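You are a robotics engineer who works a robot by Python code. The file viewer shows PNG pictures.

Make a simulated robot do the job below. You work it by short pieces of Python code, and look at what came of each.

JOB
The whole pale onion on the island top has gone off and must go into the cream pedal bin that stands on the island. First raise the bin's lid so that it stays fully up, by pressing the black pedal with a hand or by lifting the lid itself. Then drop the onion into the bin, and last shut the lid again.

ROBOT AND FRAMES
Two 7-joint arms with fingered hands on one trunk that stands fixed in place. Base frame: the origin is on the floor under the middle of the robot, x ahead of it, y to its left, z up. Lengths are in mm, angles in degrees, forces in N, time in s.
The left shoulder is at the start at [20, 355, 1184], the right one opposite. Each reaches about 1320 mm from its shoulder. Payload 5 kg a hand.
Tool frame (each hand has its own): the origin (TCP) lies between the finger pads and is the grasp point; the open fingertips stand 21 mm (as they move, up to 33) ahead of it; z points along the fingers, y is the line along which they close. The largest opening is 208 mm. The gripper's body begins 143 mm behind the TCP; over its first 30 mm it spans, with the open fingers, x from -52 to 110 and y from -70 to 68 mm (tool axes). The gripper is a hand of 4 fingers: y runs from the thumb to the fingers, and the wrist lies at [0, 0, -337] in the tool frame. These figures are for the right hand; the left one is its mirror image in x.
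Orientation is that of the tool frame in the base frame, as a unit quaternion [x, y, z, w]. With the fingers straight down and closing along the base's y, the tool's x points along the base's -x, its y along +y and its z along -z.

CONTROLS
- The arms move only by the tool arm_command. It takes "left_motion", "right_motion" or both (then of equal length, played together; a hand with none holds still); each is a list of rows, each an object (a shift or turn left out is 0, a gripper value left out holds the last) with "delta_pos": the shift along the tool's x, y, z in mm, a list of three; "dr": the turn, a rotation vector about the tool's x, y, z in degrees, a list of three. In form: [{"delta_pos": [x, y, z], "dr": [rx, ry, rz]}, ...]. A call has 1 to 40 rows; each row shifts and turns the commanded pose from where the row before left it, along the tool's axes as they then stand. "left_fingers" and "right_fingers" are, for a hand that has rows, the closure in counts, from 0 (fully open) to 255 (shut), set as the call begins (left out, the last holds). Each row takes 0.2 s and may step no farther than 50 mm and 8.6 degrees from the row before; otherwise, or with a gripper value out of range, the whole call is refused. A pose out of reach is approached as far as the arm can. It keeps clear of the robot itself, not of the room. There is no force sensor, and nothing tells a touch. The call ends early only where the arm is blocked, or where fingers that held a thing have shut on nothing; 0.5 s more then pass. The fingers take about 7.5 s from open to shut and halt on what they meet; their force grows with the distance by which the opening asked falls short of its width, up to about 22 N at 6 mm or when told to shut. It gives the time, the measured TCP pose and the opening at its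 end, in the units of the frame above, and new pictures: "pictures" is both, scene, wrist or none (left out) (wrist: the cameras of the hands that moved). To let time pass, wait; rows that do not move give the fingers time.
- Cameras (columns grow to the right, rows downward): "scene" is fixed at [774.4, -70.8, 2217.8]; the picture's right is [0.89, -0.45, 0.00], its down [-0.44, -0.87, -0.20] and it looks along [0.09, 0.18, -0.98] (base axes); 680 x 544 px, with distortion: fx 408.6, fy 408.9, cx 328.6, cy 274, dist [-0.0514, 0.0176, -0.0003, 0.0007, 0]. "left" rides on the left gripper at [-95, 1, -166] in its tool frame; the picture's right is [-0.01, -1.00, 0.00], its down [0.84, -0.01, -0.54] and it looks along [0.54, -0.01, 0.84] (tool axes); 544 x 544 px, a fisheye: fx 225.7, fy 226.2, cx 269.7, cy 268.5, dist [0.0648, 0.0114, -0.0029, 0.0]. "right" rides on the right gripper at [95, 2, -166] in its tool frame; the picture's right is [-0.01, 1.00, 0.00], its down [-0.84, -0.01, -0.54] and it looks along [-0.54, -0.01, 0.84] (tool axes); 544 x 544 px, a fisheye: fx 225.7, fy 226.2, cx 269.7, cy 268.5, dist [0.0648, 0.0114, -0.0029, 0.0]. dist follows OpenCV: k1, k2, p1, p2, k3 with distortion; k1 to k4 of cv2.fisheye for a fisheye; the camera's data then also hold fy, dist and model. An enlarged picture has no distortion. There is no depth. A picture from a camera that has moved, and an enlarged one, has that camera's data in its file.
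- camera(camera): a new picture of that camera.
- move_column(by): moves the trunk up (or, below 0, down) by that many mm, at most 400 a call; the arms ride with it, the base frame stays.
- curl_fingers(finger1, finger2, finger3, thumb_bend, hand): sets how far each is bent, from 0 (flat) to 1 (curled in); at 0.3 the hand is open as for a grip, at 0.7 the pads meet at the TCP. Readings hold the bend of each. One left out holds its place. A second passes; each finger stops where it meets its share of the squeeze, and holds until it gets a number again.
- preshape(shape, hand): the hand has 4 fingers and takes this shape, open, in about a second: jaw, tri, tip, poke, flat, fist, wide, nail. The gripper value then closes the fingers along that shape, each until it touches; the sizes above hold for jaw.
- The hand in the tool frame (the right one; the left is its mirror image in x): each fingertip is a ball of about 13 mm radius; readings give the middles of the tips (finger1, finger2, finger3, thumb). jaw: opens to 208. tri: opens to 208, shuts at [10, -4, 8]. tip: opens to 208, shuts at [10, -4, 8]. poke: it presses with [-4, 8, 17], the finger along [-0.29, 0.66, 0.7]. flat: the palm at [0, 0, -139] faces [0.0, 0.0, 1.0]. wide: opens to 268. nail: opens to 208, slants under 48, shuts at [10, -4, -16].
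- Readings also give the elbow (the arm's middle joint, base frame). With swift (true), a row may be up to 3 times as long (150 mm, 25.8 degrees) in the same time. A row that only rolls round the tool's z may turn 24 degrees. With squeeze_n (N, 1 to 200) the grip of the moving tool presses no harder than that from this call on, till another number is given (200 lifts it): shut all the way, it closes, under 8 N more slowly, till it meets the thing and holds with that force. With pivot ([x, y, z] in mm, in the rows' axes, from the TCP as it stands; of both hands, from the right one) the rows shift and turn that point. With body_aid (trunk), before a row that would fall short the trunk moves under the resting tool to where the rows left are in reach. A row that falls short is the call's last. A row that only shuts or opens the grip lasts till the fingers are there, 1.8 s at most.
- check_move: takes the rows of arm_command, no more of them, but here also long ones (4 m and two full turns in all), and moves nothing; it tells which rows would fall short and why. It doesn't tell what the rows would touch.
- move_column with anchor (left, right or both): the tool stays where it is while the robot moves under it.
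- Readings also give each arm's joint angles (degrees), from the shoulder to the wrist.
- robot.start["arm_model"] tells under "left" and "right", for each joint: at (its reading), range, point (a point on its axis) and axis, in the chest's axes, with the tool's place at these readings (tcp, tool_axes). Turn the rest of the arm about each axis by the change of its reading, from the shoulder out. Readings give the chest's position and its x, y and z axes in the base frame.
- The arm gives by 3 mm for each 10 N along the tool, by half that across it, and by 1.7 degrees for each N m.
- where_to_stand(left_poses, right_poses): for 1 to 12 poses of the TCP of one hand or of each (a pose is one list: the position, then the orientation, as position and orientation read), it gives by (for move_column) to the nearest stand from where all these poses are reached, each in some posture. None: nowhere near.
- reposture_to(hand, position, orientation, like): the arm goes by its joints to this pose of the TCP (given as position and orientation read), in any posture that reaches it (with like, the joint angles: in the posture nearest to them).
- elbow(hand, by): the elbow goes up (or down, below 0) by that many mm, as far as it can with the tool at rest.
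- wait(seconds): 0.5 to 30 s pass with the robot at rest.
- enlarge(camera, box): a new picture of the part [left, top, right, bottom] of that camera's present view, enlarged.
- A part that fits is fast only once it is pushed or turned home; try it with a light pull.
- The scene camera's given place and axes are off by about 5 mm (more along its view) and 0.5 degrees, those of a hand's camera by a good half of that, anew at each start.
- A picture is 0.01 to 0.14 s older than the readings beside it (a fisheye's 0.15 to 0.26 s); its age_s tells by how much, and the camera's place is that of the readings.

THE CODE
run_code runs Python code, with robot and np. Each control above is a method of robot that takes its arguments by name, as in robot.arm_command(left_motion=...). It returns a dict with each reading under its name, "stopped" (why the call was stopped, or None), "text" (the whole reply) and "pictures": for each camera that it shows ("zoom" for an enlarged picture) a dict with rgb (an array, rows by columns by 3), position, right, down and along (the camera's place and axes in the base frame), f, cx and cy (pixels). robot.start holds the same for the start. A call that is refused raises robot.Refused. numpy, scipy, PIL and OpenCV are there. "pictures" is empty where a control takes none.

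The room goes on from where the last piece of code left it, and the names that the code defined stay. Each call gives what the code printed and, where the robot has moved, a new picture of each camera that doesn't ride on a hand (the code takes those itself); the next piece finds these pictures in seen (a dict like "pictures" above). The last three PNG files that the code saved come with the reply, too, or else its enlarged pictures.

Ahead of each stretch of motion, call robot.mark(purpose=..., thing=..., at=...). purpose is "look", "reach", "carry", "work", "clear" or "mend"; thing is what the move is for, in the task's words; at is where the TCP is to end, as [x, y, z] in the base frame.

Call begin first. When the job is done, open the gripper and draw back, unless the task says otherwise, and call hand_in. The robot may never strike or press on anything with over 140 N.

Request:
begin()

```text
The code runs in /workdir/runs/start0.
time: 0.0
left_position: [560.6, 374.7, 1521.3]
left_orientation: [-0.058, 0.998, -0.001, 0.0]
left_opening: 207.7
left_shape: jaw
left_bend: [0.3, 0.3, 0.3, 0.3]
left_fingertips: [[-28.7, 116.9, 8.3], [29.7, 117.2, 7.9], [28.8, -116.9, 7.8], [-29.2, -116.8, 7.8]]
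left_joint angles: [163.0, 24.8, -135.1, 65.7, -32.9, 115.2, -56.3]
left_elbow: [184.3, 545.3, 1629.5]
right_position: [549.0, -158.2, 1564.5]
right_orientation: [-0.058, 0.998, 0.001, 0.001]
right_opening: 207.8
right_shape: jaw
right_bend: [0.3, 0.3, 0.3, 0.3]
right_fingertips: [[28.3, 115.8, 8.7], [-28.9, 115.8, 8.7], [-28.2, -115.6, 9.7], [29.3, -117.8, 7.6]]
right_joint angles: [165.0, 1.0, -146.7, 52.2, -10.0, 115.2, 111.3]
right_elbow: [182.6, -345.5, 1669.0]
trunk travel left (down, up): [-562.0, 59.0]
chest position: [-0.8, 0.8, 1184.2]
chest axes: [[1.0, 0.0, -0.0012], [0.0, 1.0, 0.0], [0.0012, 0.0, 1.0]]
at 0 s; pictures: scene
```

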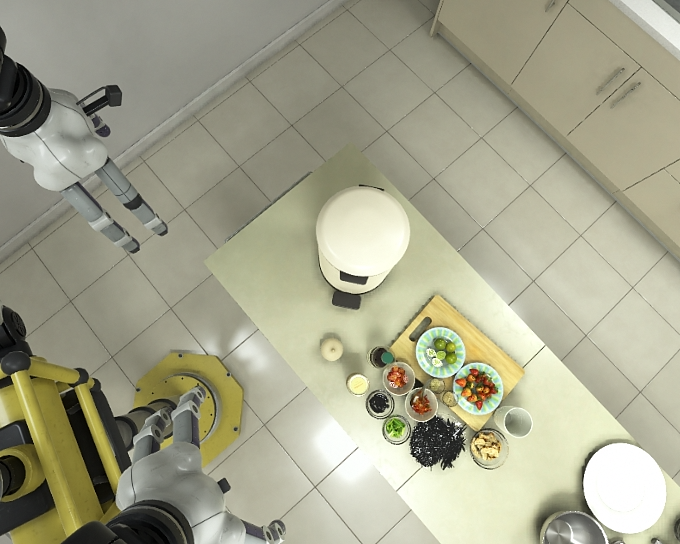

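```python
print(robot.start.keys())
print(robot.start['arm_model'])
from PIL import Image
def save(p,name): Image.fromarray(np.asarray(p['rgb']).astype(np.uint8)).save(name)
r=robot.enlarge(camera='scene',box=[290,170,440,320]); z1=r['pictures']['zoom']; save(z1,'z1.png'); print({k:v for k,v in z1.items() if k!='rgb'}, z1['rgb'].shape)
r=robot.camera(camera='left'); L0=r['pictures']['left']; save(L0,'L0.png');print({k:v for k,v in L0.items() if k!='rgb'})
r=robot.camera(camera='right'); R0=r['pictures']['right']; save(R0,'R0.png');print({k:v for k,v in R0.items() if k!='rgb'})
S0=robot.start['pictures']['scene'];print({k:v for k,v in S0.items() if k!='rgb'})
```

```text
dict_keys(['stopped', 'text', 'time', 'left_position', 'left_orientation', 'left_opening', 'left_shape', 'left_bend', 'left_fingertips', 'left_joint angles', 'left_elbow', 'right_position', 'right_orientation', 'right_opening', 'right_shape', 'right_bend', 'right_fingertips', 'right_joint angles', 'right_elbow', 'trunk travel left (down, up)', 'chest position', 'chest axes', 'pictures', 'arm_model'])
{'left': {'at': [163.03, 24.8, -135.08, 65.72, -32.87, 115.16, -56.32], 'range': [[-66.0, 170.0], [-23.0, 147.0], [-147.0, 147.0], [2.0, 144.0], [-164.0, 164.0], [-115.0, 115.0], [-172.0, 172.0]], 'point': [[20.0, 268.6, 0.0], [20.0, 355.3, 0.0], [60.6, 419.5, 132.7], [183.5, 545.2, 445.3], [302.0, 507.3, 537.8], [559.5, 375.5, 674.3], [559.7, 375.5, 619.3]], 'axis': [[0.0, -1.0, 0.0], [-0.9564, 0.0, 0.292], [-0.265, -0.4194, -0.8682], [0.5886, 0.6428, -0.4902], [-0.8051, 0.4118, -0.4268], [0.4551, 0.8905, 0.0007], [-0.0019, 0.0002, 1.0]], 'slides': [False, False, False, False, False, False, False], 'tcp': [560.2, 375.5, 337.2], 'tool_axes': [[-0.9934, -0.1151, -0.0019], [-0.1151, 0.9934, -0.0005], [0.0019,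 -0.0002, -1.0]]}, 'right': {'at': [164.99, 1.02, -146.68, 52.21, -10.02, 115.16, 111.31], 'range': [[-66.0, 170.0], [-23.0, 147.0], [-147.0, 147.0], [2.0, 144.0], [-164.0, 164.0], [-115.0, 115.0], [-172.0, 172.0]], 'point': [[20.0, -268.6, 0.0], [20.0, -355.3, 0.0], [59.6, -358.0, 147.6], [182.1, -344.0, 484.4], [291.5, -293.3, 582.0], [546.9, -158.0, 719.0], [547.1, -157.9, 664.0]], 'axis': [[0.0, -1.0, 0.0], [0.9659, 0.0, -0.259], [0.259, -0.0178, 0.9657], [-0.5267, 0.8355, 0.1567], [0.7985, 0.4231, 0.4282], [-0.468, 0.8837, -0.0005], [0.0032, 0.0011, -1.0]], 'slides': [False, False, False, False, False, False, False], 'tcp': [548.0, -157.6, 381.8], 'tool_axes': [[-0.9934, -0.1148, -0.0033], [-0.1148, 0.9934, 0.0008], [0.0032, 0.0011, -1.0]]}}
{'position': array([ 774.4,  -70.8, 2217.8]), 'right': array([ 0.8912, -0.4536,  0.    ]), 'down': array([-0.4448, -0.8737, -0.197 ]), 'along': array([ 0.0894,  0.1756, -0.9804]), 'f': 1478.5, 'cx': 207.3, 'cy': 378.2, 'age_s': 0.059} (545, 680, 3)
{'position': array([ 654.3,  387.9, 1686.5]), 'right': array([ 1.294e-01, -9.916e-01,  8.000e-04]), 'down': array([-0.8351, -0.1085,  0.5394]), 'along': array([-0.5347, -0.0704, -0.8421]), 'f': 225.7, 'cx': 269.7, 'cy': 268.5, 'fy': 226.2, 'dist': array([ 0.0648,  0.0114, -0.0029,  0.    ]), 'model': 'fisheye', 'age_s': 0.178}
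{'position': array([ 452.8, -166.8, 1730.3]), 'right': array([-0.1013,  0.9949,  0.002 ]), 'down': array([0.837 , 0.0842, 0.5408]), 'along': array([ 0.5378,  0.0565, -0.8411]), 'f': 225.7, 'cx': 269.7, 'cy': 268.5, 'fy': 226.2, 'dist': array([ 0.0648,  0.0114, -0.0029,  0.    ]), 'model': 'fisheye', 'age_s': 0.24}
{'position': array([ 774.4,  -70.8, 2217.8]), 'right': array([ 0.8912, -0.4536,  0.    ]), 'down': array([-0.4448, -0.8737, -0.197 ]), 'along': array([ 0.0894,  0.1756, -0.9804]), 'f': 408.6, 'cx': 328.6, 'cy': 274.0, 'fy': 408.9, 'dist': array([-0.0514,  0.0176, -0.0003,  0.0007,  0.    ]), 'model': 'radial', 'age_s': 0.059}
at 0 s; pictures: z1.png, L0.png, R0.png
```

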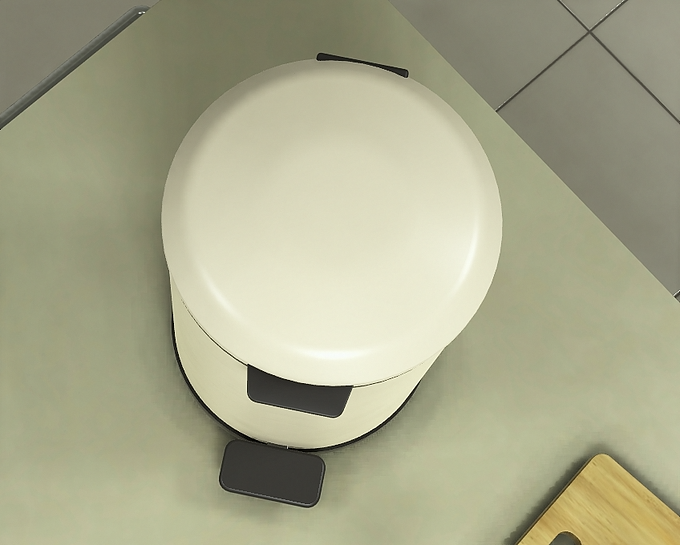

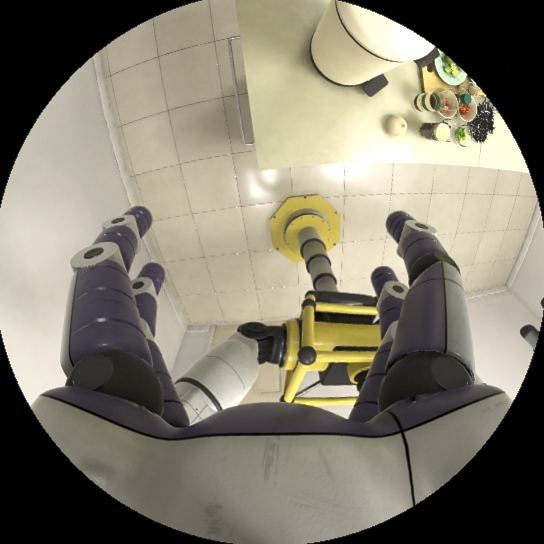

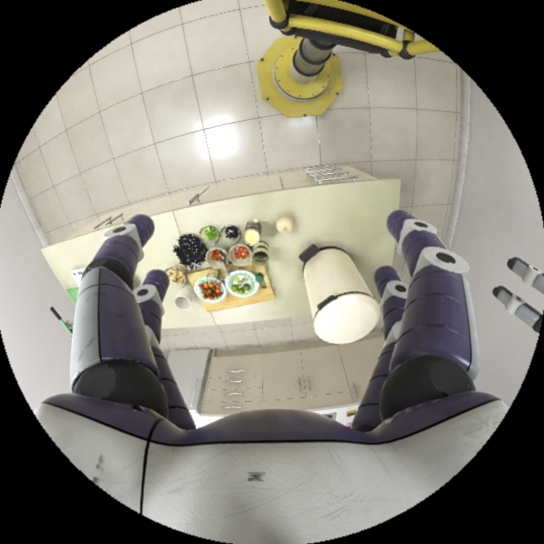

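```python
def zoom(cam,box,name):
    r=robot.enlarge(camera=cam,box=box); z=r['pictures']['zoom']; save(z,name); print(name,{k:v for k,v in z.items() if k!='rgb'}, z['rgb'].shape); return z
zR=zoom('right',[265,210,405,350],'zR.png')
zL=zoom('left',[300,0,450,150],'zL.png')
zS=zoom('scene',[290,260,440,410],'zS.png')
```

```text
zR.png {'position': array([ 452.8, -166.8, 1730.3]), 'right': array([-0.1013,  0.9949,  0.002 ]), 'down': array([0.837 , 0.0842, 0.5408]), 'along': array([ 0.5378,  0.0565, -0.8411]), 'f': 764.4, 'cx': 16.3, 'cy': 225.0, 'age_s': 0.24} (544, 544, 3)
zL.png {'position': array([ 654.3,  387.9, 1686.5]), 'right': array([ 1.294e-01, -9.916e-01,  8.000e-04]), 'down': array([-0.8351, -0.1085,  0.5394]), 'along': array([-0.5347, -0.0704, -0.8421]), 'f': 272.1, 'cx': -39.8, 'cy': 583.4, 'age_s': 0.178} (544, 544, 3)
zS.png {'position': array([ 774.4,  -70.8, 2217.8]), 'right': array([ 0.8912, -0.4536,  0.    ]), 'down': array([-0.4448, -0.8737, -0.197 ]), 'along': array([ 0.0894,  0.1756, -0.9804]), 'f': 1473.5, 'cx': 207.4, 'cy': 50.5, 'age_s': 0.059} (545, 680, 3)
at 0 s; pictures: zR.png, zL.png, zS.png
```

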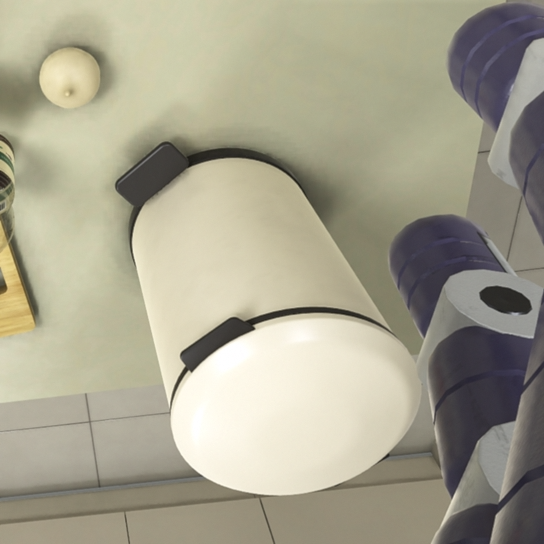

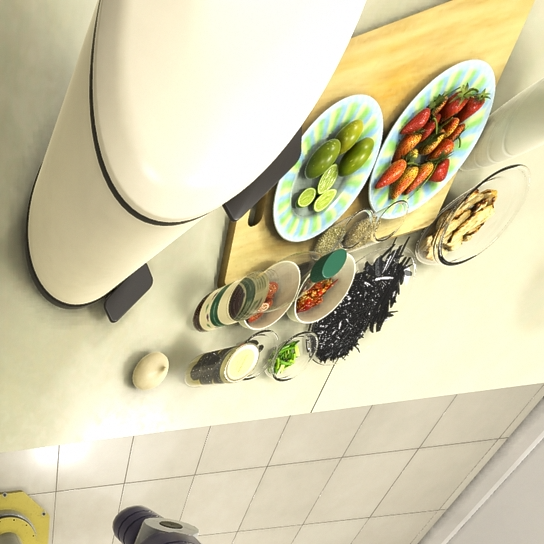

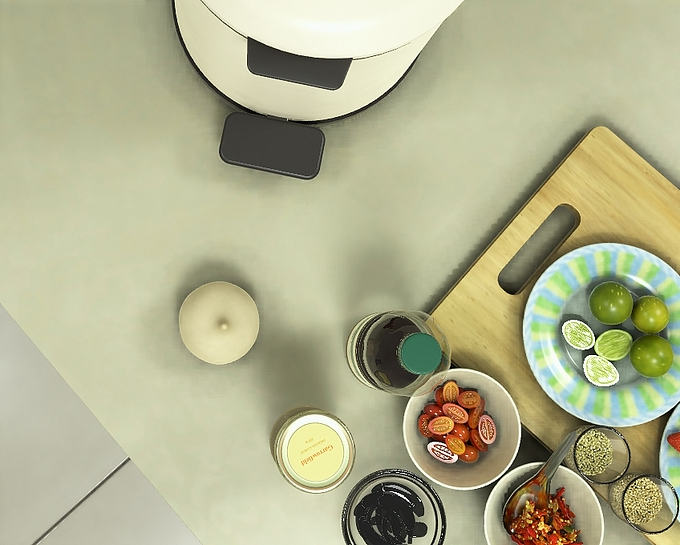

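```python
import cv2
from scipy.spatial.transform import Rotation as Rot, Slerp
np.set_printoptions(precision=2,suppress=True,linewidth=150)
def ray(p,uv):
    u,v=uv
    f=p['f']; fy=p.get('fy',f)
    K=np.array([[f,0,p['cx']],[0,fy,p['cy']],[0,0,1.]])
    m=p.get('model')
    if m=='fisheye': x,y=cv2.fisheye.undistortPoints(np.array([[[u,v]]],float),K,np.array(p['dist'],float))[0,0]
    elif m=='radial': x,y=cv2.undistortPoints(np.array([[[u,v]]],float),K,np.array(p['dist'],float))[0,0]
    else: x,y=(u-p['cx'])/f,(v-p['cy'])/fy
    d=x*np.array(p['right'])+y*np.array(p['down'])+np.array(p['along'])
    return np.array(p['position'],float),d/np.linalg.norm(d)
def proj(p,P):
    P=np.atleast_2d(np.array(P,float))-np.array(p['position'])
    c=np.stack([P@p['right'],P@p['down'],P@p['along']],1)
    f=p['f']; fy=p.get('fy',f)
    K=np.array([[f,0,p['cx']],[0,fy,p['cy']],[0,0,1.]])
    m=p.get('model')
    if m=='fisheye':
        r=np.hypot(c[:,0],c[:,1]); th=np.arctan2(r,c[:,2]); k=p['dist']
        td=th*(1+k[0]*th**2+k[1]*th**4+k[2]*th**6+k[3]*th**8)
        return np.stack([f*td*c[:,0]/r+p['cx'],fy*td*c[:,1]/r+p['cy']],1)
    if m=='radial': return cv2.projectPoints(c,np.zeros(3),np.zeros(3),K,np.array(p['dist'],float))[0][:,0]
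    return np.stack([f*c[:,0]/c[:,2]+p['cx'],fy*c[:,1]/c[:,2]+p['cy']],1)
def tri(*obs):
    A=np.zeros((3,3));b=np.zeros(3);rs=[]
    for p,uv in obs:
        o,d=ray(p,uv);M=np.eye(3)-np.outer(d,d);A+=M;b+=M@o;rs.append((o,M))
    X=np.linalg.solve(A,b)
    return X,[round(float(np.linalg.norm(M@(X-o))),1) for o,M in rs]
def onz(p,uv,z):
    o,d=ray(p,uv);return o+d*(z-o[2])/d[2]
print('onion',tri((zS,(219,322.5)),(zR,(70,77)),(zL,(151,371))))
print('onion tip',tri((zS,(224,326)),(zR,(68,94)),(zL,(164,368))))
print('pedal c',tri((zS,(272,145)),(zR,(151,173))))
print('pedal FL',tri((zS,(221,159)),(zR,(167,142)),(zL,(113,322))))
print('pedal FR',tri((zS,(316,177)),(zR,(115,186)),(zL,(153,283))))
print('tab FL',tri((zS,(249,72)),(zR,(234,318)),(zL,(235,219))))
print('tab FR',tri((zS,(339,88)),(zR,(180,355)),(zL,(301,156))))
print('tab BL',tri((zS,(247,37)),(zR,(254,329)),(zL,(223,205))))
print('tab BR',tri((zS,(352,59)),(zR,(191,372)),(zL,(302,128))))
print('corner',tri((S0,(205,262)),(R0,(402,179)),(L0,(258,169))))
print('board corner',tri((zS,(600,127)),(zR,(34,328))))
print('green cap',tri((zS,(421,353)),(zL,(329,265))))
print('jar',tri((zS,(315,452)),(zL,(242,362))))
zR2=zoom('right',[295,235,345,285],'zR2.png')
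zR3=zoom('right',[300,275,385,350],'zR3.png')
zS2=zoom('scene',[330,170,420,230],'zS2.png')
```

```text
onion (array([793.12, -60.78, 854.02]), [4.4, 4.2, 1.8])
onion tip (array([795.72, -65.24, 897.28]), [3.7, 4.8, 2.5])
pedal c (array([912.78,  62.17, 856.17]), [3.9, 3.9])
pedal FL (array([862.53,  71.33, 863.05]), [3.7, 3.9, 2.2])
pedal FR (array([930.88,  15.99, 866.57]), [4.6, 3.4, 3.3])
tab FL (array([ 888.75,   85.69, 1176.1 ]), [2.4, 2.3, 1.2])
tab FR (array([ 939.2 ,   44.96, 1177.54]), [3.7, 2.0, 2.2])
tab BL (array([ 897.99,  107.76, 1177.51]), [3.8, 3.2, 3.2])
tab BR (array([ 956.22,   59.11, 1179.97]), [4.1, 2.1, 3.8])
corner (array([529.43, 417.32, 811.35]), [2.3, 3.3, 2.5])
board corner (array([1193.97,  -60.34,  851.27]), [2.5, 2.5])
green cap (array([ 915.04, -149.73, 1070.98]), [2.5, 2.5])
jar (array([ 814.2 , -187.65,  956.05]), [0.8, 0.8])
zR2.png {'position': array([ 452.8, -166.8, 1730.3]), 'right': array([-0.1 ,  0.99,  0.  ]), 'down': array([0.84, 0.08, 0.54]), 'along': array([ 0.54,  0.06, -0.84]), 'f': 2029.4, 'cx': -193.2, 'cy': 351.3, 'age_s': 0.24} (544, 544, 3)
zR3.png {'position': array([ 452.8, -166.8, 1730.3]), 'right': array([-0.1 ,  0.99,  0.  ]), 'down': array([0.84, 0.08, 0.54]), 'along': array([ 0.54,  0.06, -0.84]), 'f': 1248.5, 'cx': -168.8, 'cy': 2.4, 'age_s': 0.24} (544, 544, 3)
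zS2.png {'position': array([ 774.4,  -70.8, 2217.8]), 'right': array([ 0.89, -0.45,  0.  ]), 'down': array([-0.44, -0.87, -0.2 ]), 'along': array([ 0.09,  0.18, -0.98]), 'f': 3070.0, 'cx': -10.4, 'cy': 830.3, 'age_s': 0.059} (545, 680, 3)
at 0 s; pictures: zR2.png, zR3.png, zS2.png
```

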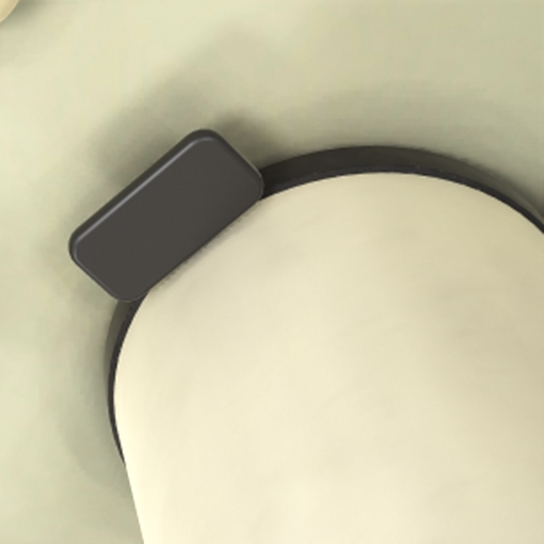

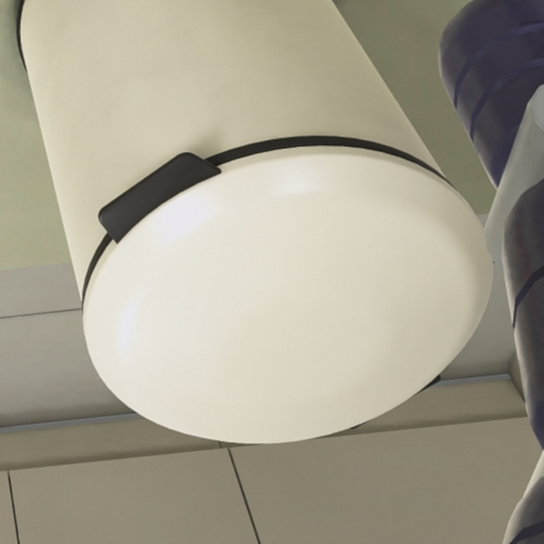

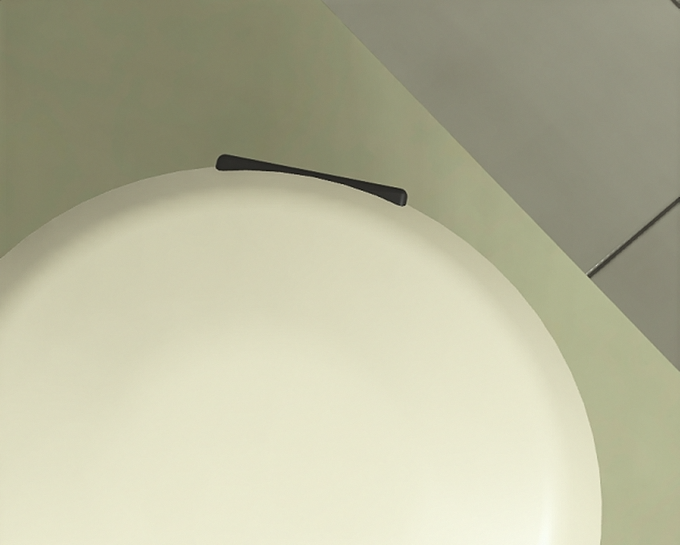

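```python
def rect(p,z,xr,yr,s):
    xs=np.arange(xr[1],xr[0],-s);ys=np.arange(yr[1],yr[0],-s)
    X,Y=np.meshgrid(xs,ys,indexing='ij')
    P=np.stack([X.ravel(),Y.ravel(),np.full(X.size,z)],1)
    uv=proj(p,P).reshape(X.shape+(2,)).astype(np.float32)
    return cv2.remap(np.asarray(p['rgb']).astype(np.uint8),uv[...,0],uv[...,1],cv2.INTER_CUBIC)
ims=[rect(p,0,(-500,1000),(-1200,1200),3) for p in (S0,L0,R0)]
Image.fromarray(np.vstack(ims)).save('floor.png')
zS3=zoom('scene',[40,70,200,270],'zS3.png')
zS4=zoom('scene',[100,330,290,544],'zS4.png')
```

```text
zS3.png {'position': array([ 774.4,  -70.8, 2217.8]), 'right': array([ 0.89, -0.45,  0.  ]), 'down': array([-0.44, -0.87, -0.2 ]), 'along': array([ 0.09,  0.18, -0.98]), 'f': 1080.8, 'cx': 905.0, 'cy': 555.9, 'age_s': 0.059} (545, 680, 3)
zS4.png {'position': array([ 774.4,  -70.8, 2217.8]), 'right': array([ 0.89, -0.45,  0.  ]), 'down': array([-0.44, -0.87, -0.2 ]), 'along': array([ 0.09,  0.18, -0.98]), 'f': 1001.3, 'cx': 676.6, 'cy': -137.5, 'age_s': 0.059} (545, 680, 3)
at 0 s; pictures: floor.png, zS3.png, zS4.png
```

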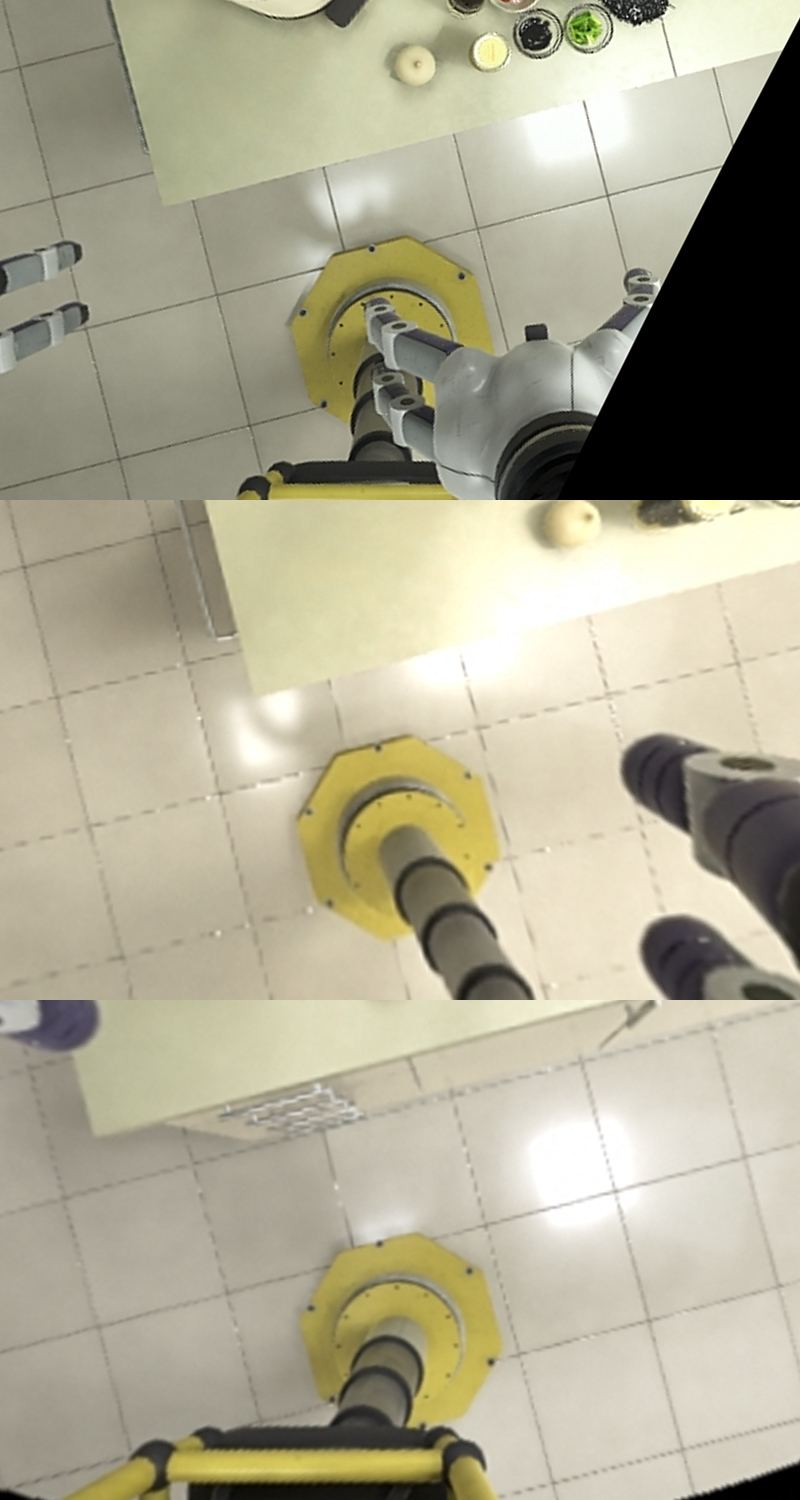

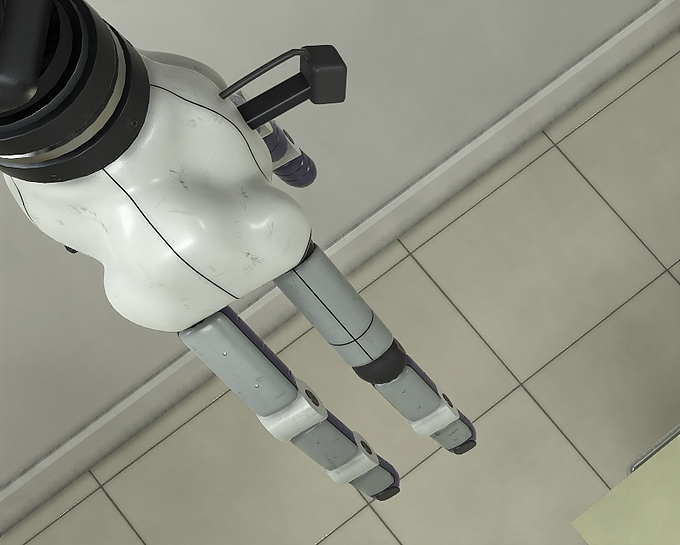

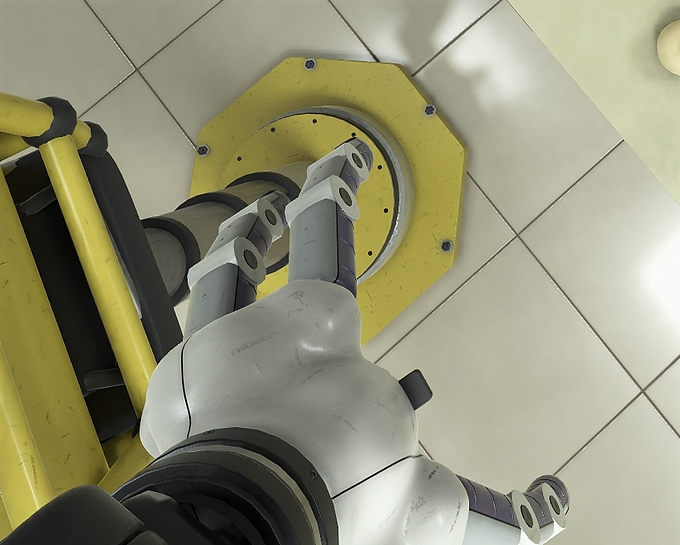

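```python
from scipy.ndimage import gaussian_filter1d, median_filter
def gridpt(i,j,g):
    a=np.radians(g[2]);e1=np.array([np.cos(a),np.sin(a),0]);e2=np.array([-np.sin(a),np.cos(a),0])
    return np.array([g[0],g[1],0])+g[3]*(i*e1+j*e2)
g0=[320,-250,14.4,400]
def find_corner(cam,p,P):
    a=np.radians(g0[2]);e1=np.array([np.cos(a),np.sin(a),0]);e2=np.array([-np.sin(a),np.cos(a),0])
    c=proj(p,P)[0];h,w=p['rgb'].shape[:2]
    d=P-p['position'];d/=np.linalg.norm(d)
    if d@p['along']<0.5: return None
    b=[int(c[0]-24),int(c[1]-24),int(c[0]+24),int(c[1]+24)]
    if b[0]<0 or b[1]<0 or b[2]>w or b[3]>h: return None
    try: z=robot.enlarge(camera=cam,box=b)['pictures']['zoom']
    except Exception as e: return None
    t=np.arange(-70,71,1.)
    A,B=np.meshgrid(t,t,indexing='ij')
    Q=P+A.reshape(-1,1)*e1+B.reshape(-1,1)*e2
    uv=proj(z,Q).reshape(A.shape+(2,)).astype(np.float32)
    im=cv2.remap(np.asarray(z['rgb']).astype(np.uint8),uv[...,0],uv[...,1],cv2.INTER_LINEAR)
    g=im.mean(2)
    res=[];st=[]
    for ax in (1,0):
        pr=np.median(g-median_filter(g,size=(31,1) if ax==1 else (1,31)),axis=ax);pr=gaussian_filter1d(pr,2);k=pr.argmin();res.append(t[k]);st.append(-pr[k])
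    X=P+res[0]*e1+res[1]*e2
    im=im.copy();cv2.circle(im,(int(res[1]+70),int(res[0]+70)),5,(255,0,0),1)
    return proj(p,X)[0],st,im,g.std()
floor={};tiles=[]
for cam,p in (('scene',S0),('left',L0),('right',R0)):
    for i in range(-3,7):
        for j in range(-5,7):
            r=find_corner(cam,p,gridpt(i,j,g0))
            if r and min(r[1])>4 and r[3]<22:
                floor[(cam,i,j)]=r[0];im=r[2];cv2.putText(im,f'{cam[0]}{i},{j}',(2,14),0,0.5,(0,0,255),1);tiles.append(im)
print(len(tiles))
while len(tiles)%9: tiles.append(np.zeros_like(tiles[0]))
Image.fromarray(np.vstack([np.hstack(tiles[k:k+9]) for k in range(0,len(tiles),9)])).save('tiles.png')
```

```text
82
at 0 s; pictures: tiles.png
```

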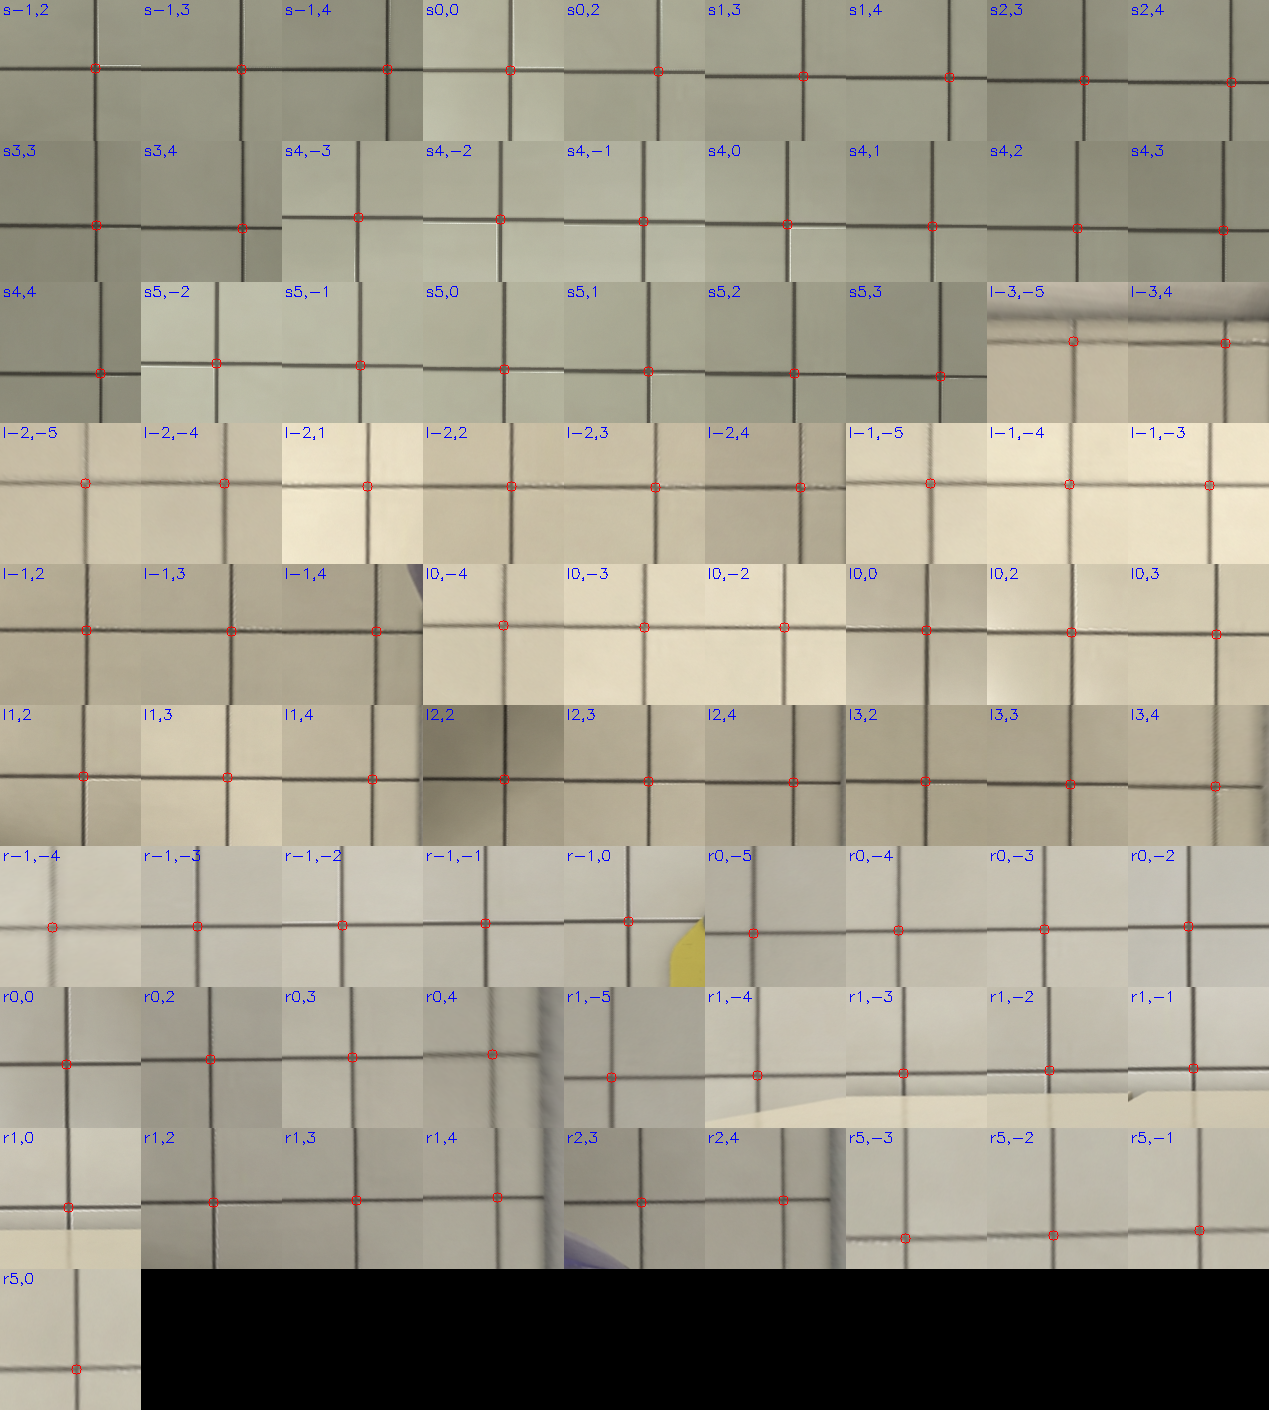

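```python
from scipy.optimize import least_squares
def corr(p,c):
    q=dict(p);M=np.stack([p['right'],p['down'],p['along']],1)
    q['position']=p['position']+M@c[:3];M2=M@Rot.from_rotvec(np.radians(c[3:6])).as_matrix()
    q['right'],q['down'],q['along']=M2.T
    return q
cams={'scene':S0,'left':L0,'right':R0};names=list(cams)
def fun(x):
    g=[x[18],x[19],x[20],x[21]];r=[]
    for k,n in enumerate(names):
        c=x[6*k:6*k+6];q=corr(cams[n],c)
        ks=[kk for kk in floor if kk[0]==n]
        r+=list(((proj(q,[gridpt(kk[1],kk[2],g) for kk in ks])-np.array([floor[kk] for kk in ks]))/0.1).ravel())
        s=1 if n=='scene' else 0.55
        r+=list(c[:3]/(5*s))+list(c[3:]/(0.5*s))
    return np.array(r)
sol=least_squares(fun,np.r_[np.zeros(18),g0]);print(sol.x[:18].reshape(3,6),sol.x[18:],np.std(sol.fun))
C={n:sol.x[6*k:6*k+6] for k,n in enumerate(names)}
cS=lambda p:corr(p,C['scene']);cL=lambda p:corr(p,C['left']);cR=lambda p:corr(p,C['right'])
s,r_,l=cS(zS),cR(zR),cL(zL)
print('onion',tri((s,(219,322.5)),(r_,(70,77)),(l,(151,371))))
print('onion tip',tri((s,(224,326)),(r_,(68,94)),(l,(164,368))))
print('pedal c',tri((s,(272,145)),(r_,(151,173))))
print('pedal FL',tri((s,(221,159)),(r_,(167,142)),(l,(113,322))))
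print('pedal FR',tri((s,(316,177)),(r_,(115,186)),(l,(153,283))))
print('tab FL',tri((s,(249,72)),(r_,(234,318)),(l,(235,219))))
print('tab FR',tri((s,(339,88)),(r_,(180,355)),(l,(301,156))))
print('tab BL',tri((s,(247,37)),(r_,(254,329)),(l,(223,205))))
print('tab BR',tri((s,(352,59)),(r_,(191,372)),(l,(302,128))))
print('corner',tri((cS(S0),(205,262)),(cR(R0),(402,179)),(cL(L0),(258,169))))
print('board corner',tri((s,(600,127)),(r_,(34,328))))
print('green cap',tri((s,(421,353)),(l,(329,265))))
print('jar',tri((s,(315,452)),(l,(242,362))))
print('hinge L',tri((cS(zS2),(220,155)),(cR(zR3),(440,379))))
a=zoom('scene',[180,237,230,287],'a.png');b=zoom('right',[377,154,427,204],'b.png');c=zoom('left',[233,144,283,194],'c.png')
```

```text
[[ 1.46  3.14  2.66 -0.26  0.09 -0.18]
 [-0.98  0.84  0.12  0.03  0.3  -0.06]
 [-0.06  1.13 -0.19  0.35 -0.06  0.35]] [ 316.34 -248.67   14.38  402.46] 0.4710508175248106
onion (array([793.08, -65.68, 849.55]), [0.6, 1.7, 1.2])
onion tip (array([795.78, -70.09, 893.01]), [1.0, 0.7, 0.4])
pedal c (array([910.58,  56.73, 854.77]), [0.5, 0.5])
pedal FL (array([862.63,  66.96, 858.52]), [1.4, 1.0, 0.6])
pedal FR (array([931.5 ,  11.41, 861.31]), [1.2, 1.4, 0.7])
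tab FL (array([ 889.36,   81.79, 1173.14]), [1.9, 0.9, 1.3])
tab FR (array([ 940.12,   40.97, 1174.33]), [0.5, 1.4, 1.0])
tab BL (array([ 898.62,  103.92, 1174.43]), [0.5, 1.0, 1.0])
tab BR (array([ 957.22,   55.18, 1176.63]), [1.1, 0.8, 1.0])
corner (array([528.79, 411.48, 814.71]), [6.5, 7.1, 2.6])
board corner (array([1194.82,  -65.7 ,  842.5 ]), [0.8, 0.8])
green cap (array([ 917.72, -157.4 , 1066.04]), [0.1, 0.1])
jar (array([ 816.43, -196.71,  949.43]), [1.1, 1.1])
hinge L (array([1053.55,  290.19, 1179.17]), [0.3, 0.3])
a.png {'position': array([ 774.4,  -70.8, 2217.8]), 'right': array([ 0.89, -0.45,  0.  ]), 'down': array([-0.44, -0.87, -0.2 ]), 'along': array([ 0.09,  0.18, -0.98]), 'f': 4430.4, 'cx': 1688.2, 'cy': 403.2, 'age_s': 0.059} (545, 680, 3)
b.png {'position': array([ 452.8, -166.8, 1730.3]), 'right': array([-0.1 ,  0.99,  0.  ]), 'down': array([0.84, 0.08, 0.54]), 'along': array([ 0.54,  0.06, -0.84]), 'f': 1544.7, 'cx': -800.8, 'cy': 1000.2, 'age_s': 0.24} (544, 544, 3)
c.png {'position': array([ 654.3,  387.9, 1686.5]), 'right': array([ 0.13, -0.99,  0.  ]), 'down': array([-0.84, -0.11,  0.54]), 'along': array([-0.53, -0.07, -0.84]), 'f': 2029.4, 'cx': 387.6, 'cy': 1229.2, 'age_s': 0.178} (544, 544, 3)
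at 0 s; pictures: a.png, b.png, c.png
```

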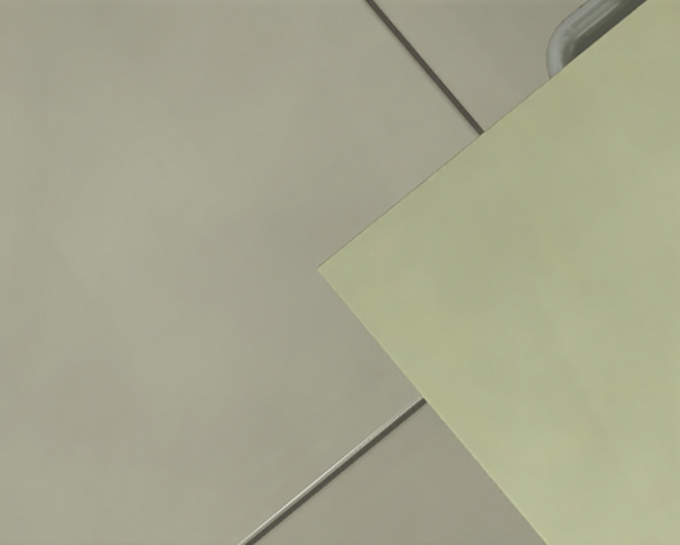

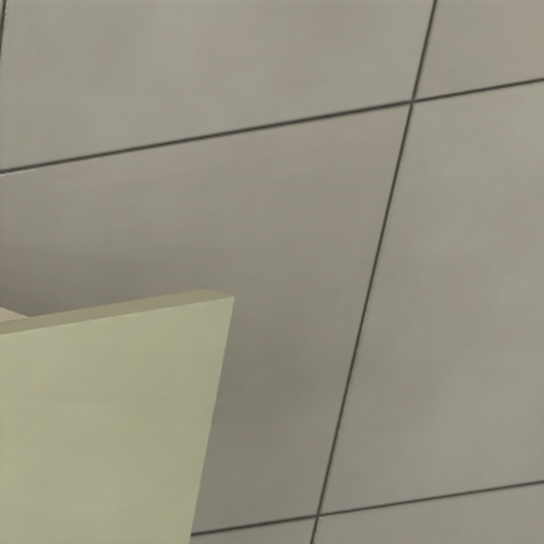

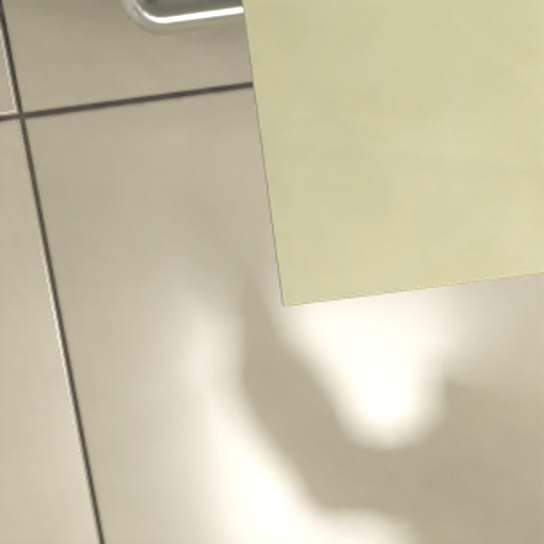

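```python
X,e=tri((cS(a),(317.5,269)),(cR(b),(234.5,297)),(cL(c),(283,305.5)));print('corner',X,e);ZT=X[2]
def circ(P):
    P=np.array(P)[:,:2];A=np.c_[2*P,np.ones(len(P))];s=np.linalg.lstsq(A,(P**2).sum(1),rcond=None)[0];return s[:2],np.sqrt(s[2]+s[:2]@s[:2])
s1=cS(z1)
print('lid',circ([onz(s1,uv,1180) for uv in [(161.5,220),(502.5,222),(330,386),(316,59.5),(210,103),(455,335),(203,330),(450,102)]]))
print('base',circ([onz(s1,uv,ZT+10) for uv in [(171,335),(186,382),(230,432),(330,449),(380,428),(417,388)]]))
print('base R',circ([onz(cR(zR2),uv,ZT) for uv in [(260,164),(370,145),(470,169),(540,227),(115,308)]]))
for uv in [(219,158),(316,180),(327,129),(228,110)]: print(onz(cS(zS),uv,857))
for uv in [(219,153),(409,189)]: print('hinge',onz(cS(zS2),uv,1179))
o=np.array([793,-66,850.]);print('onion d',81/1473.5*((o-S0['position'])@S0['along']))
zP=zoom('left',[355,65,397,107],'zP.png');zO=zoom('left',[376,104,418,146],'zO.png');zO2=zoom('right',[264,205,304,245],'zO2.png')
```

```text
corner [525.82 408.72 820.01] [0.9, 0.6, 0.4]
lid (array([1002.7 ,  171.92]), np.float64(124.62878706932366))
base (array([1005.62,  175.37]), np.float64(126.25813349934558))
base R (array([1000.69,  170.58]), np.float64(120.64433489920138))
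[861.19  67.38 857.  ]
[931.88   8.81 857.  ]
[963.04  46.27 857.  ]
[889.01 103.66 857.  ]
hinge [1053.76  290.82 1179.  ]
hinge [1108.22  247.95 1179.  ]
onion d 73.85357586698338
zP.png {'position': array([ 654.3,  387.9, 1686.5]), 'right': array([ 0.13, -0.99,  0.  ]), 'down': array([-0.84, -0.11,  0.54]), 'along': array([-0.53, -0.07, -0.84]), 'f': 1273.1, 'cx': -535.8, 'cy': 1645.9, 'age_s': 0.178} (544, 544, 3)
zO.png {'position': array([ 654.3,  387.9, 1686.5]), 'right': array([ 0.13, -0.99,  0.  ]), 'down': array([-0.84, -0.11,  0.54]), 'along': array([-0.53, -0.07, -0.84]), 'f': 1544.7, 'cx': -834.8, 'cy': 1514.9, 'age_s': 0.178} (544, 544, 3)
zO2.png {'position': array([ 452.8, -166.8, 1730.3]), 'right': array([-0.1 ,  0.99,  0.  ]), 'down': array([0.84, 0.08, 0.54]), 'along': array([ 0.54,  0.06, -0.84]), 'f': 2029.4, 'cx': 139.6, 'cy': 670.2, 'age_s': 0.24} (544, 544, 3)
at 0 s; pictures: zP.png, zO.png, zO2.png
```

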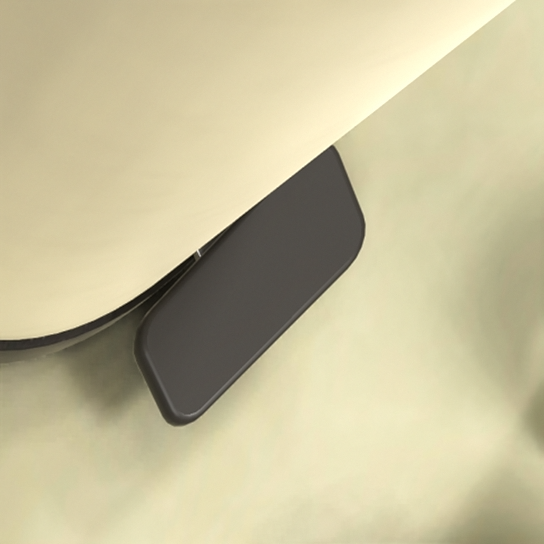

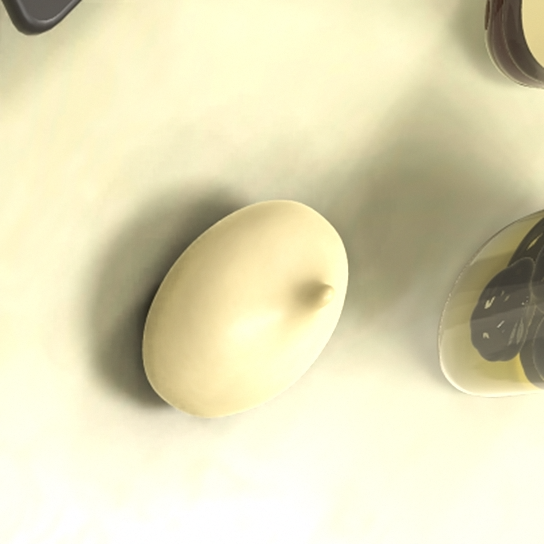

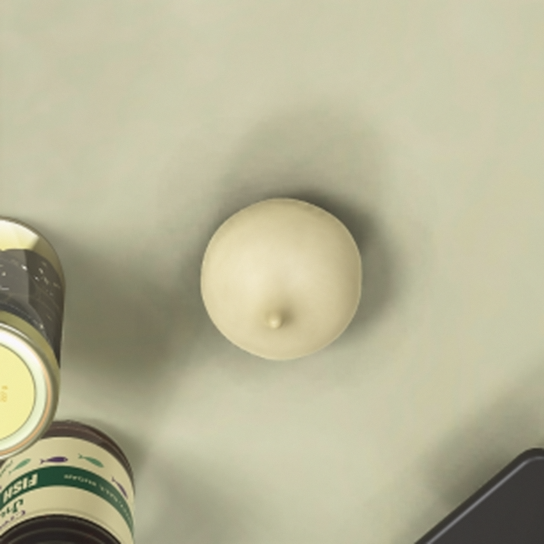

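```python
from scipy.interpolate import CubicSpline, PchipInterpolator
from scipy.spatial.transform import RotationSpline
BC=np.array([1002.5,172,0]);aB=np.radians(51.2);BK=np.array([np.cos(aB),np.sin(aB),0]);BL=np.array([-np.sin(aB),np.cos(aB),0]);UP=np.array([0,0,1.])
def binp(b,l,z): return BC+b*BK+l*BL+z*UP
def tobin(P): P=np.array(P)-BC;return np.array([P@BK,P@BL,P[...,2]]).T
st=dict(robot.start)
def upd(r):
    st.update({k:v for k,v in r.items() if k!='pictures'});return r
def pose(h): return np.array(st[h+'_position'],float),Rot.from_quat(st[h+'_orientation'])
RD=Rot.from_matrix(np.array([[-1,0,0],[0,1,0],[0,0,-1.]]).T)
def ori(yaw,pitch=0,roll=0):
    # fingers down, then rolled about base x, pitched forward, yawed
    return Rot.from_euler('z',yaw,degrees=True)*Rot.from_euler('y',-pitch,degrees=True)*Rot.from_euler('x',roll,degrees=True)*RD
def rows_from(p0,R0,ps,Rs):
    rows=[]
    for p,R in zip(ps,Rs):
        rows.append({'delta_pos':[float(v) for v in R0.inv().apply(p-p0)],'dr':[float(v) for v in (R0.inv()*R).as_rotvec(degrees=True)]});p0,R0=p,R
    return rows
def bez(ctrl,t):
    P=[np.array(c,float)[None]*np.ones((len(t),1)) for c in ctrl]
    while len(P)>1: P=[(1-t)[:,None]*a+t[:,None]*b for a,b in zip(P[:-1],P[1:])]
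    return P[0]
def ease(n,a=0.25,b=0.3):
    u=(np.arange(n)+.5)/n;v=np.minimum(1,np.minimum(u/a if a else 1,(1-u)/b if b else 1))+0.08;return np.cumsum(v)/v.sum()
def path(p0,R0,ctrl,R1,n=None,step=42,rend=0.9,rstart=0.0):
    t=np.linspace(0,1,400);P=bez([p0]+list(ctrl),t);s=np.r_[0,np.cumsum(np.linalg.norm(np.diff(P,axis=0),axis=1))]
    rv=(R0.inv()*R1).as_rotvec()
    for m in ([n] if n else range(2,41)):
        u=ease(m);ps=np.stack([np.interp(u*s[-1],s,P[:,k]) for k in range(3)],1)
        Rs=[R0*Rot.from_rotvec(rv*np.clip((x-rstart)/(rend-rstart),0,1)) for x in u]
        rows=rows_from(p0,R0,ps,Rs)
        if max(np.linalg.norm(r['delta_pos']) for r in rows)<=step and max(np.linalg.norm(r['dr']) for r in rows)<=7.5: break
    return rows,ps,Rs
for yaw,pit,rol in [(0,35,0),(20,35,-10),(35,35,-15),(50,35,-15)]:
    R=ori(yaw,pit,rol);T=binp(-155,0,900)
    rows,ps,Rs=path(*pose('left'),[T+[-120,0,250],T],R)
    print(yaw,pit,rol,'down in tool',R.inv().apply([0,0,-1]),'finger',R.apply([.29,.66,.7]),len(rows))
    box=np.array([[x,y,z] for x in(-56,56) for y in (-108,74) for z in (-221,-70)]+[[-110,y,z] for y in(-15,15) for z in (-180,-150)])
    Q=tobin(binp(-155,0,850)+R.apply(box));print(np.hypot(Q[:,0],Q[:,1]).round(),Q[:,2].round())
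    print(robot.check_move(left_motion=rows)['text'])
```

```text
0 35 0 down in tool [0.57 0.   0.82] finger [ 0.16  0.66 -0.74] 26
[290. 246. 184. 103. 354. 293. 274. 189. 175. 165. 153. 141.] [1063.  939. 1063.  939.  999.  875.  999.  875. 1061. 1036. 1061. 1036.]
every row is in reach
left fingertips at the last pose, as now bent (base frame): [[934.0, 170.0, 909.0], [887.0, 170.0, 876.0], [886.0, -64.0, 876.0], [934.0, -64.0, 909.0]]
20 35 -10 down in tool [0.57 0.14 0.81] finger [ 0.03  0.57 -0.82] 26
[267. 222. 207. 119. 347. 288. 298. 211. 159. 146. 147. 132.] [1076.  954. 1050.  928. 1012.  890.  986.  864. 1060. 1036. 1056. 1032.]
every row is in reach
left fingertips at the last pose, as now bent (base frame): [[904.0, 173.0, 892.0], [859.0, 157.0, 859.0], [916.0, -67.0, 892.0], [961.0, -51.0, 925.0]]
35 35 -15 down in tool [0.57 0.21 0.79] finger [-0.06  0.52 -0.86] 26
[258. 204. 231. 139. 345. 281. 318. 227. 161. 145. 157. 140.] [1080.  960. 1041.  922. 1016.  896.  977.  858. 1059. 1035. 1052. 1029.]
every row is in reach
left fingertips at the last pose, as now bent (base frame): [[879.0, 170.0, 885.0], [841.0, 143.0, 851.0], [942.0, -63.0, 900.0], [980.0, -35.0, 934.0]]
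50 35 -15 down in tool [0.57 0.21 0.79] finger [-0.19  0.48 -0.86] 26
[253. 187. 254. 162. 343. 271. 337. 244. 169. 152. 172. 154.] [1080.  960. 1041.  922. 1016.  896.  977.  858. 1059. 1035. 1052. 1029.]
every row is in reach
left fingertips at the last pose, as now bent (base frame): [[850.0, 159.0, 884.0], [819.0, 123.0, 851.0], [970.0, -49.0, 900.0], [1001.0, -13.0, 934.0]]
at 0 s; pictures: scene
```

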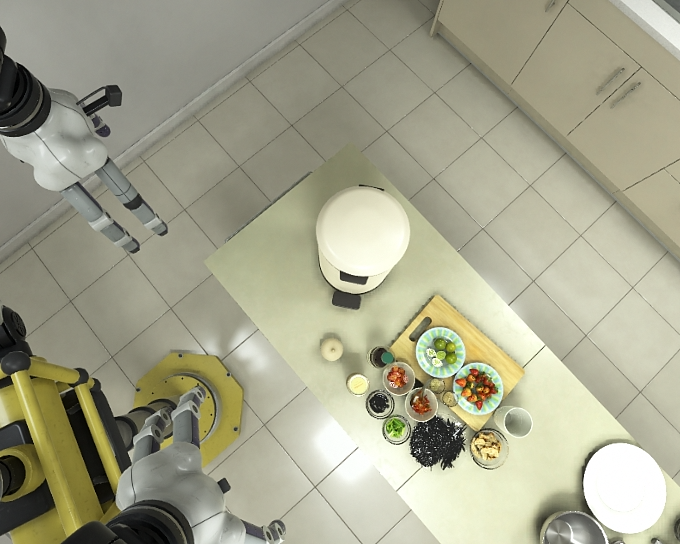

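```python
robot.mark(purpose='reach',thing='black pedal',at=[float(v) for v in binp(-155,0,885)])
r=upd(robot.preshape(shape='poke',hand='left'));print(r['text'])
L1=robot.camera(camera='left')['pictures']['left'];save(L1,'L1.png')
zS3=zoom('scene',[20,70,200,250],'zS3.png')
```

```text
time: 1.6
left_position: [560.7, 374.5, 1521.3]
left_orientation: [-0.058, 0.998, -0.001, 0.0]
left_opening: 0.0
left_shape: poke
left_bend: [0.79, 0.8, 0.8, 0.31]
left_fingertips: [[-28.5, 18.8, -48.2], [28.6, 16.3, -49.8], [28.3, -15.5, -51.7], [-2.3, 0.4, 6.2]]
left_joint angles: [163.0, 24.8, -135.1, 65.7, -32.8, 115.2, -56.3]
left_elbow: [184.9, 545.6, 1631.5]
right_position: [549.1, -158.3, 1564.4]
right_orientation: [-0.058, 0.998, 0.0, 0.001]
right_opening: 207.8
right_shape: jaw
right_bend: [0.3, 0.3, 0.3, 0.3]
right_fingertips: [[28.3, 115.8, 8.7], [-28.9, 115.8, 8.7], [-28.2, -115.6, 9.7], [29.3, -117.8, 7.6]]
right_joint angles: [165.0, 1.0, -146.7, 52.2, -10.0, 115.2, 111.3]
right_elbow: [182.6, -345.5, 1669.0]
trunk travel left (down, up): [-562.0, 59.0]
chest position: [-0.8, 0.7, 1184.2]
chest axes: [[1.0, 0.0, -0.0012], [0.0, 1.0, 0.0001], [0.0012, -0.0001, 1.0]]
zS3.png {'position': array([ 774.4,  -70.8, 2217.8]), 'right': array([ 0.89, -0.45,  0.  ]), 'down': array([-0.44, -0.87, -0.2 ]), 'along': array([ 0.09,  0.18, -0.98]), 'f': 1195.1, 'cx': 995.8, 'cy': 615.7, 'age_s': 0.054} (545, 680, 3)
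at 2 s; pictures: scene, L1.png, zS3.png
```

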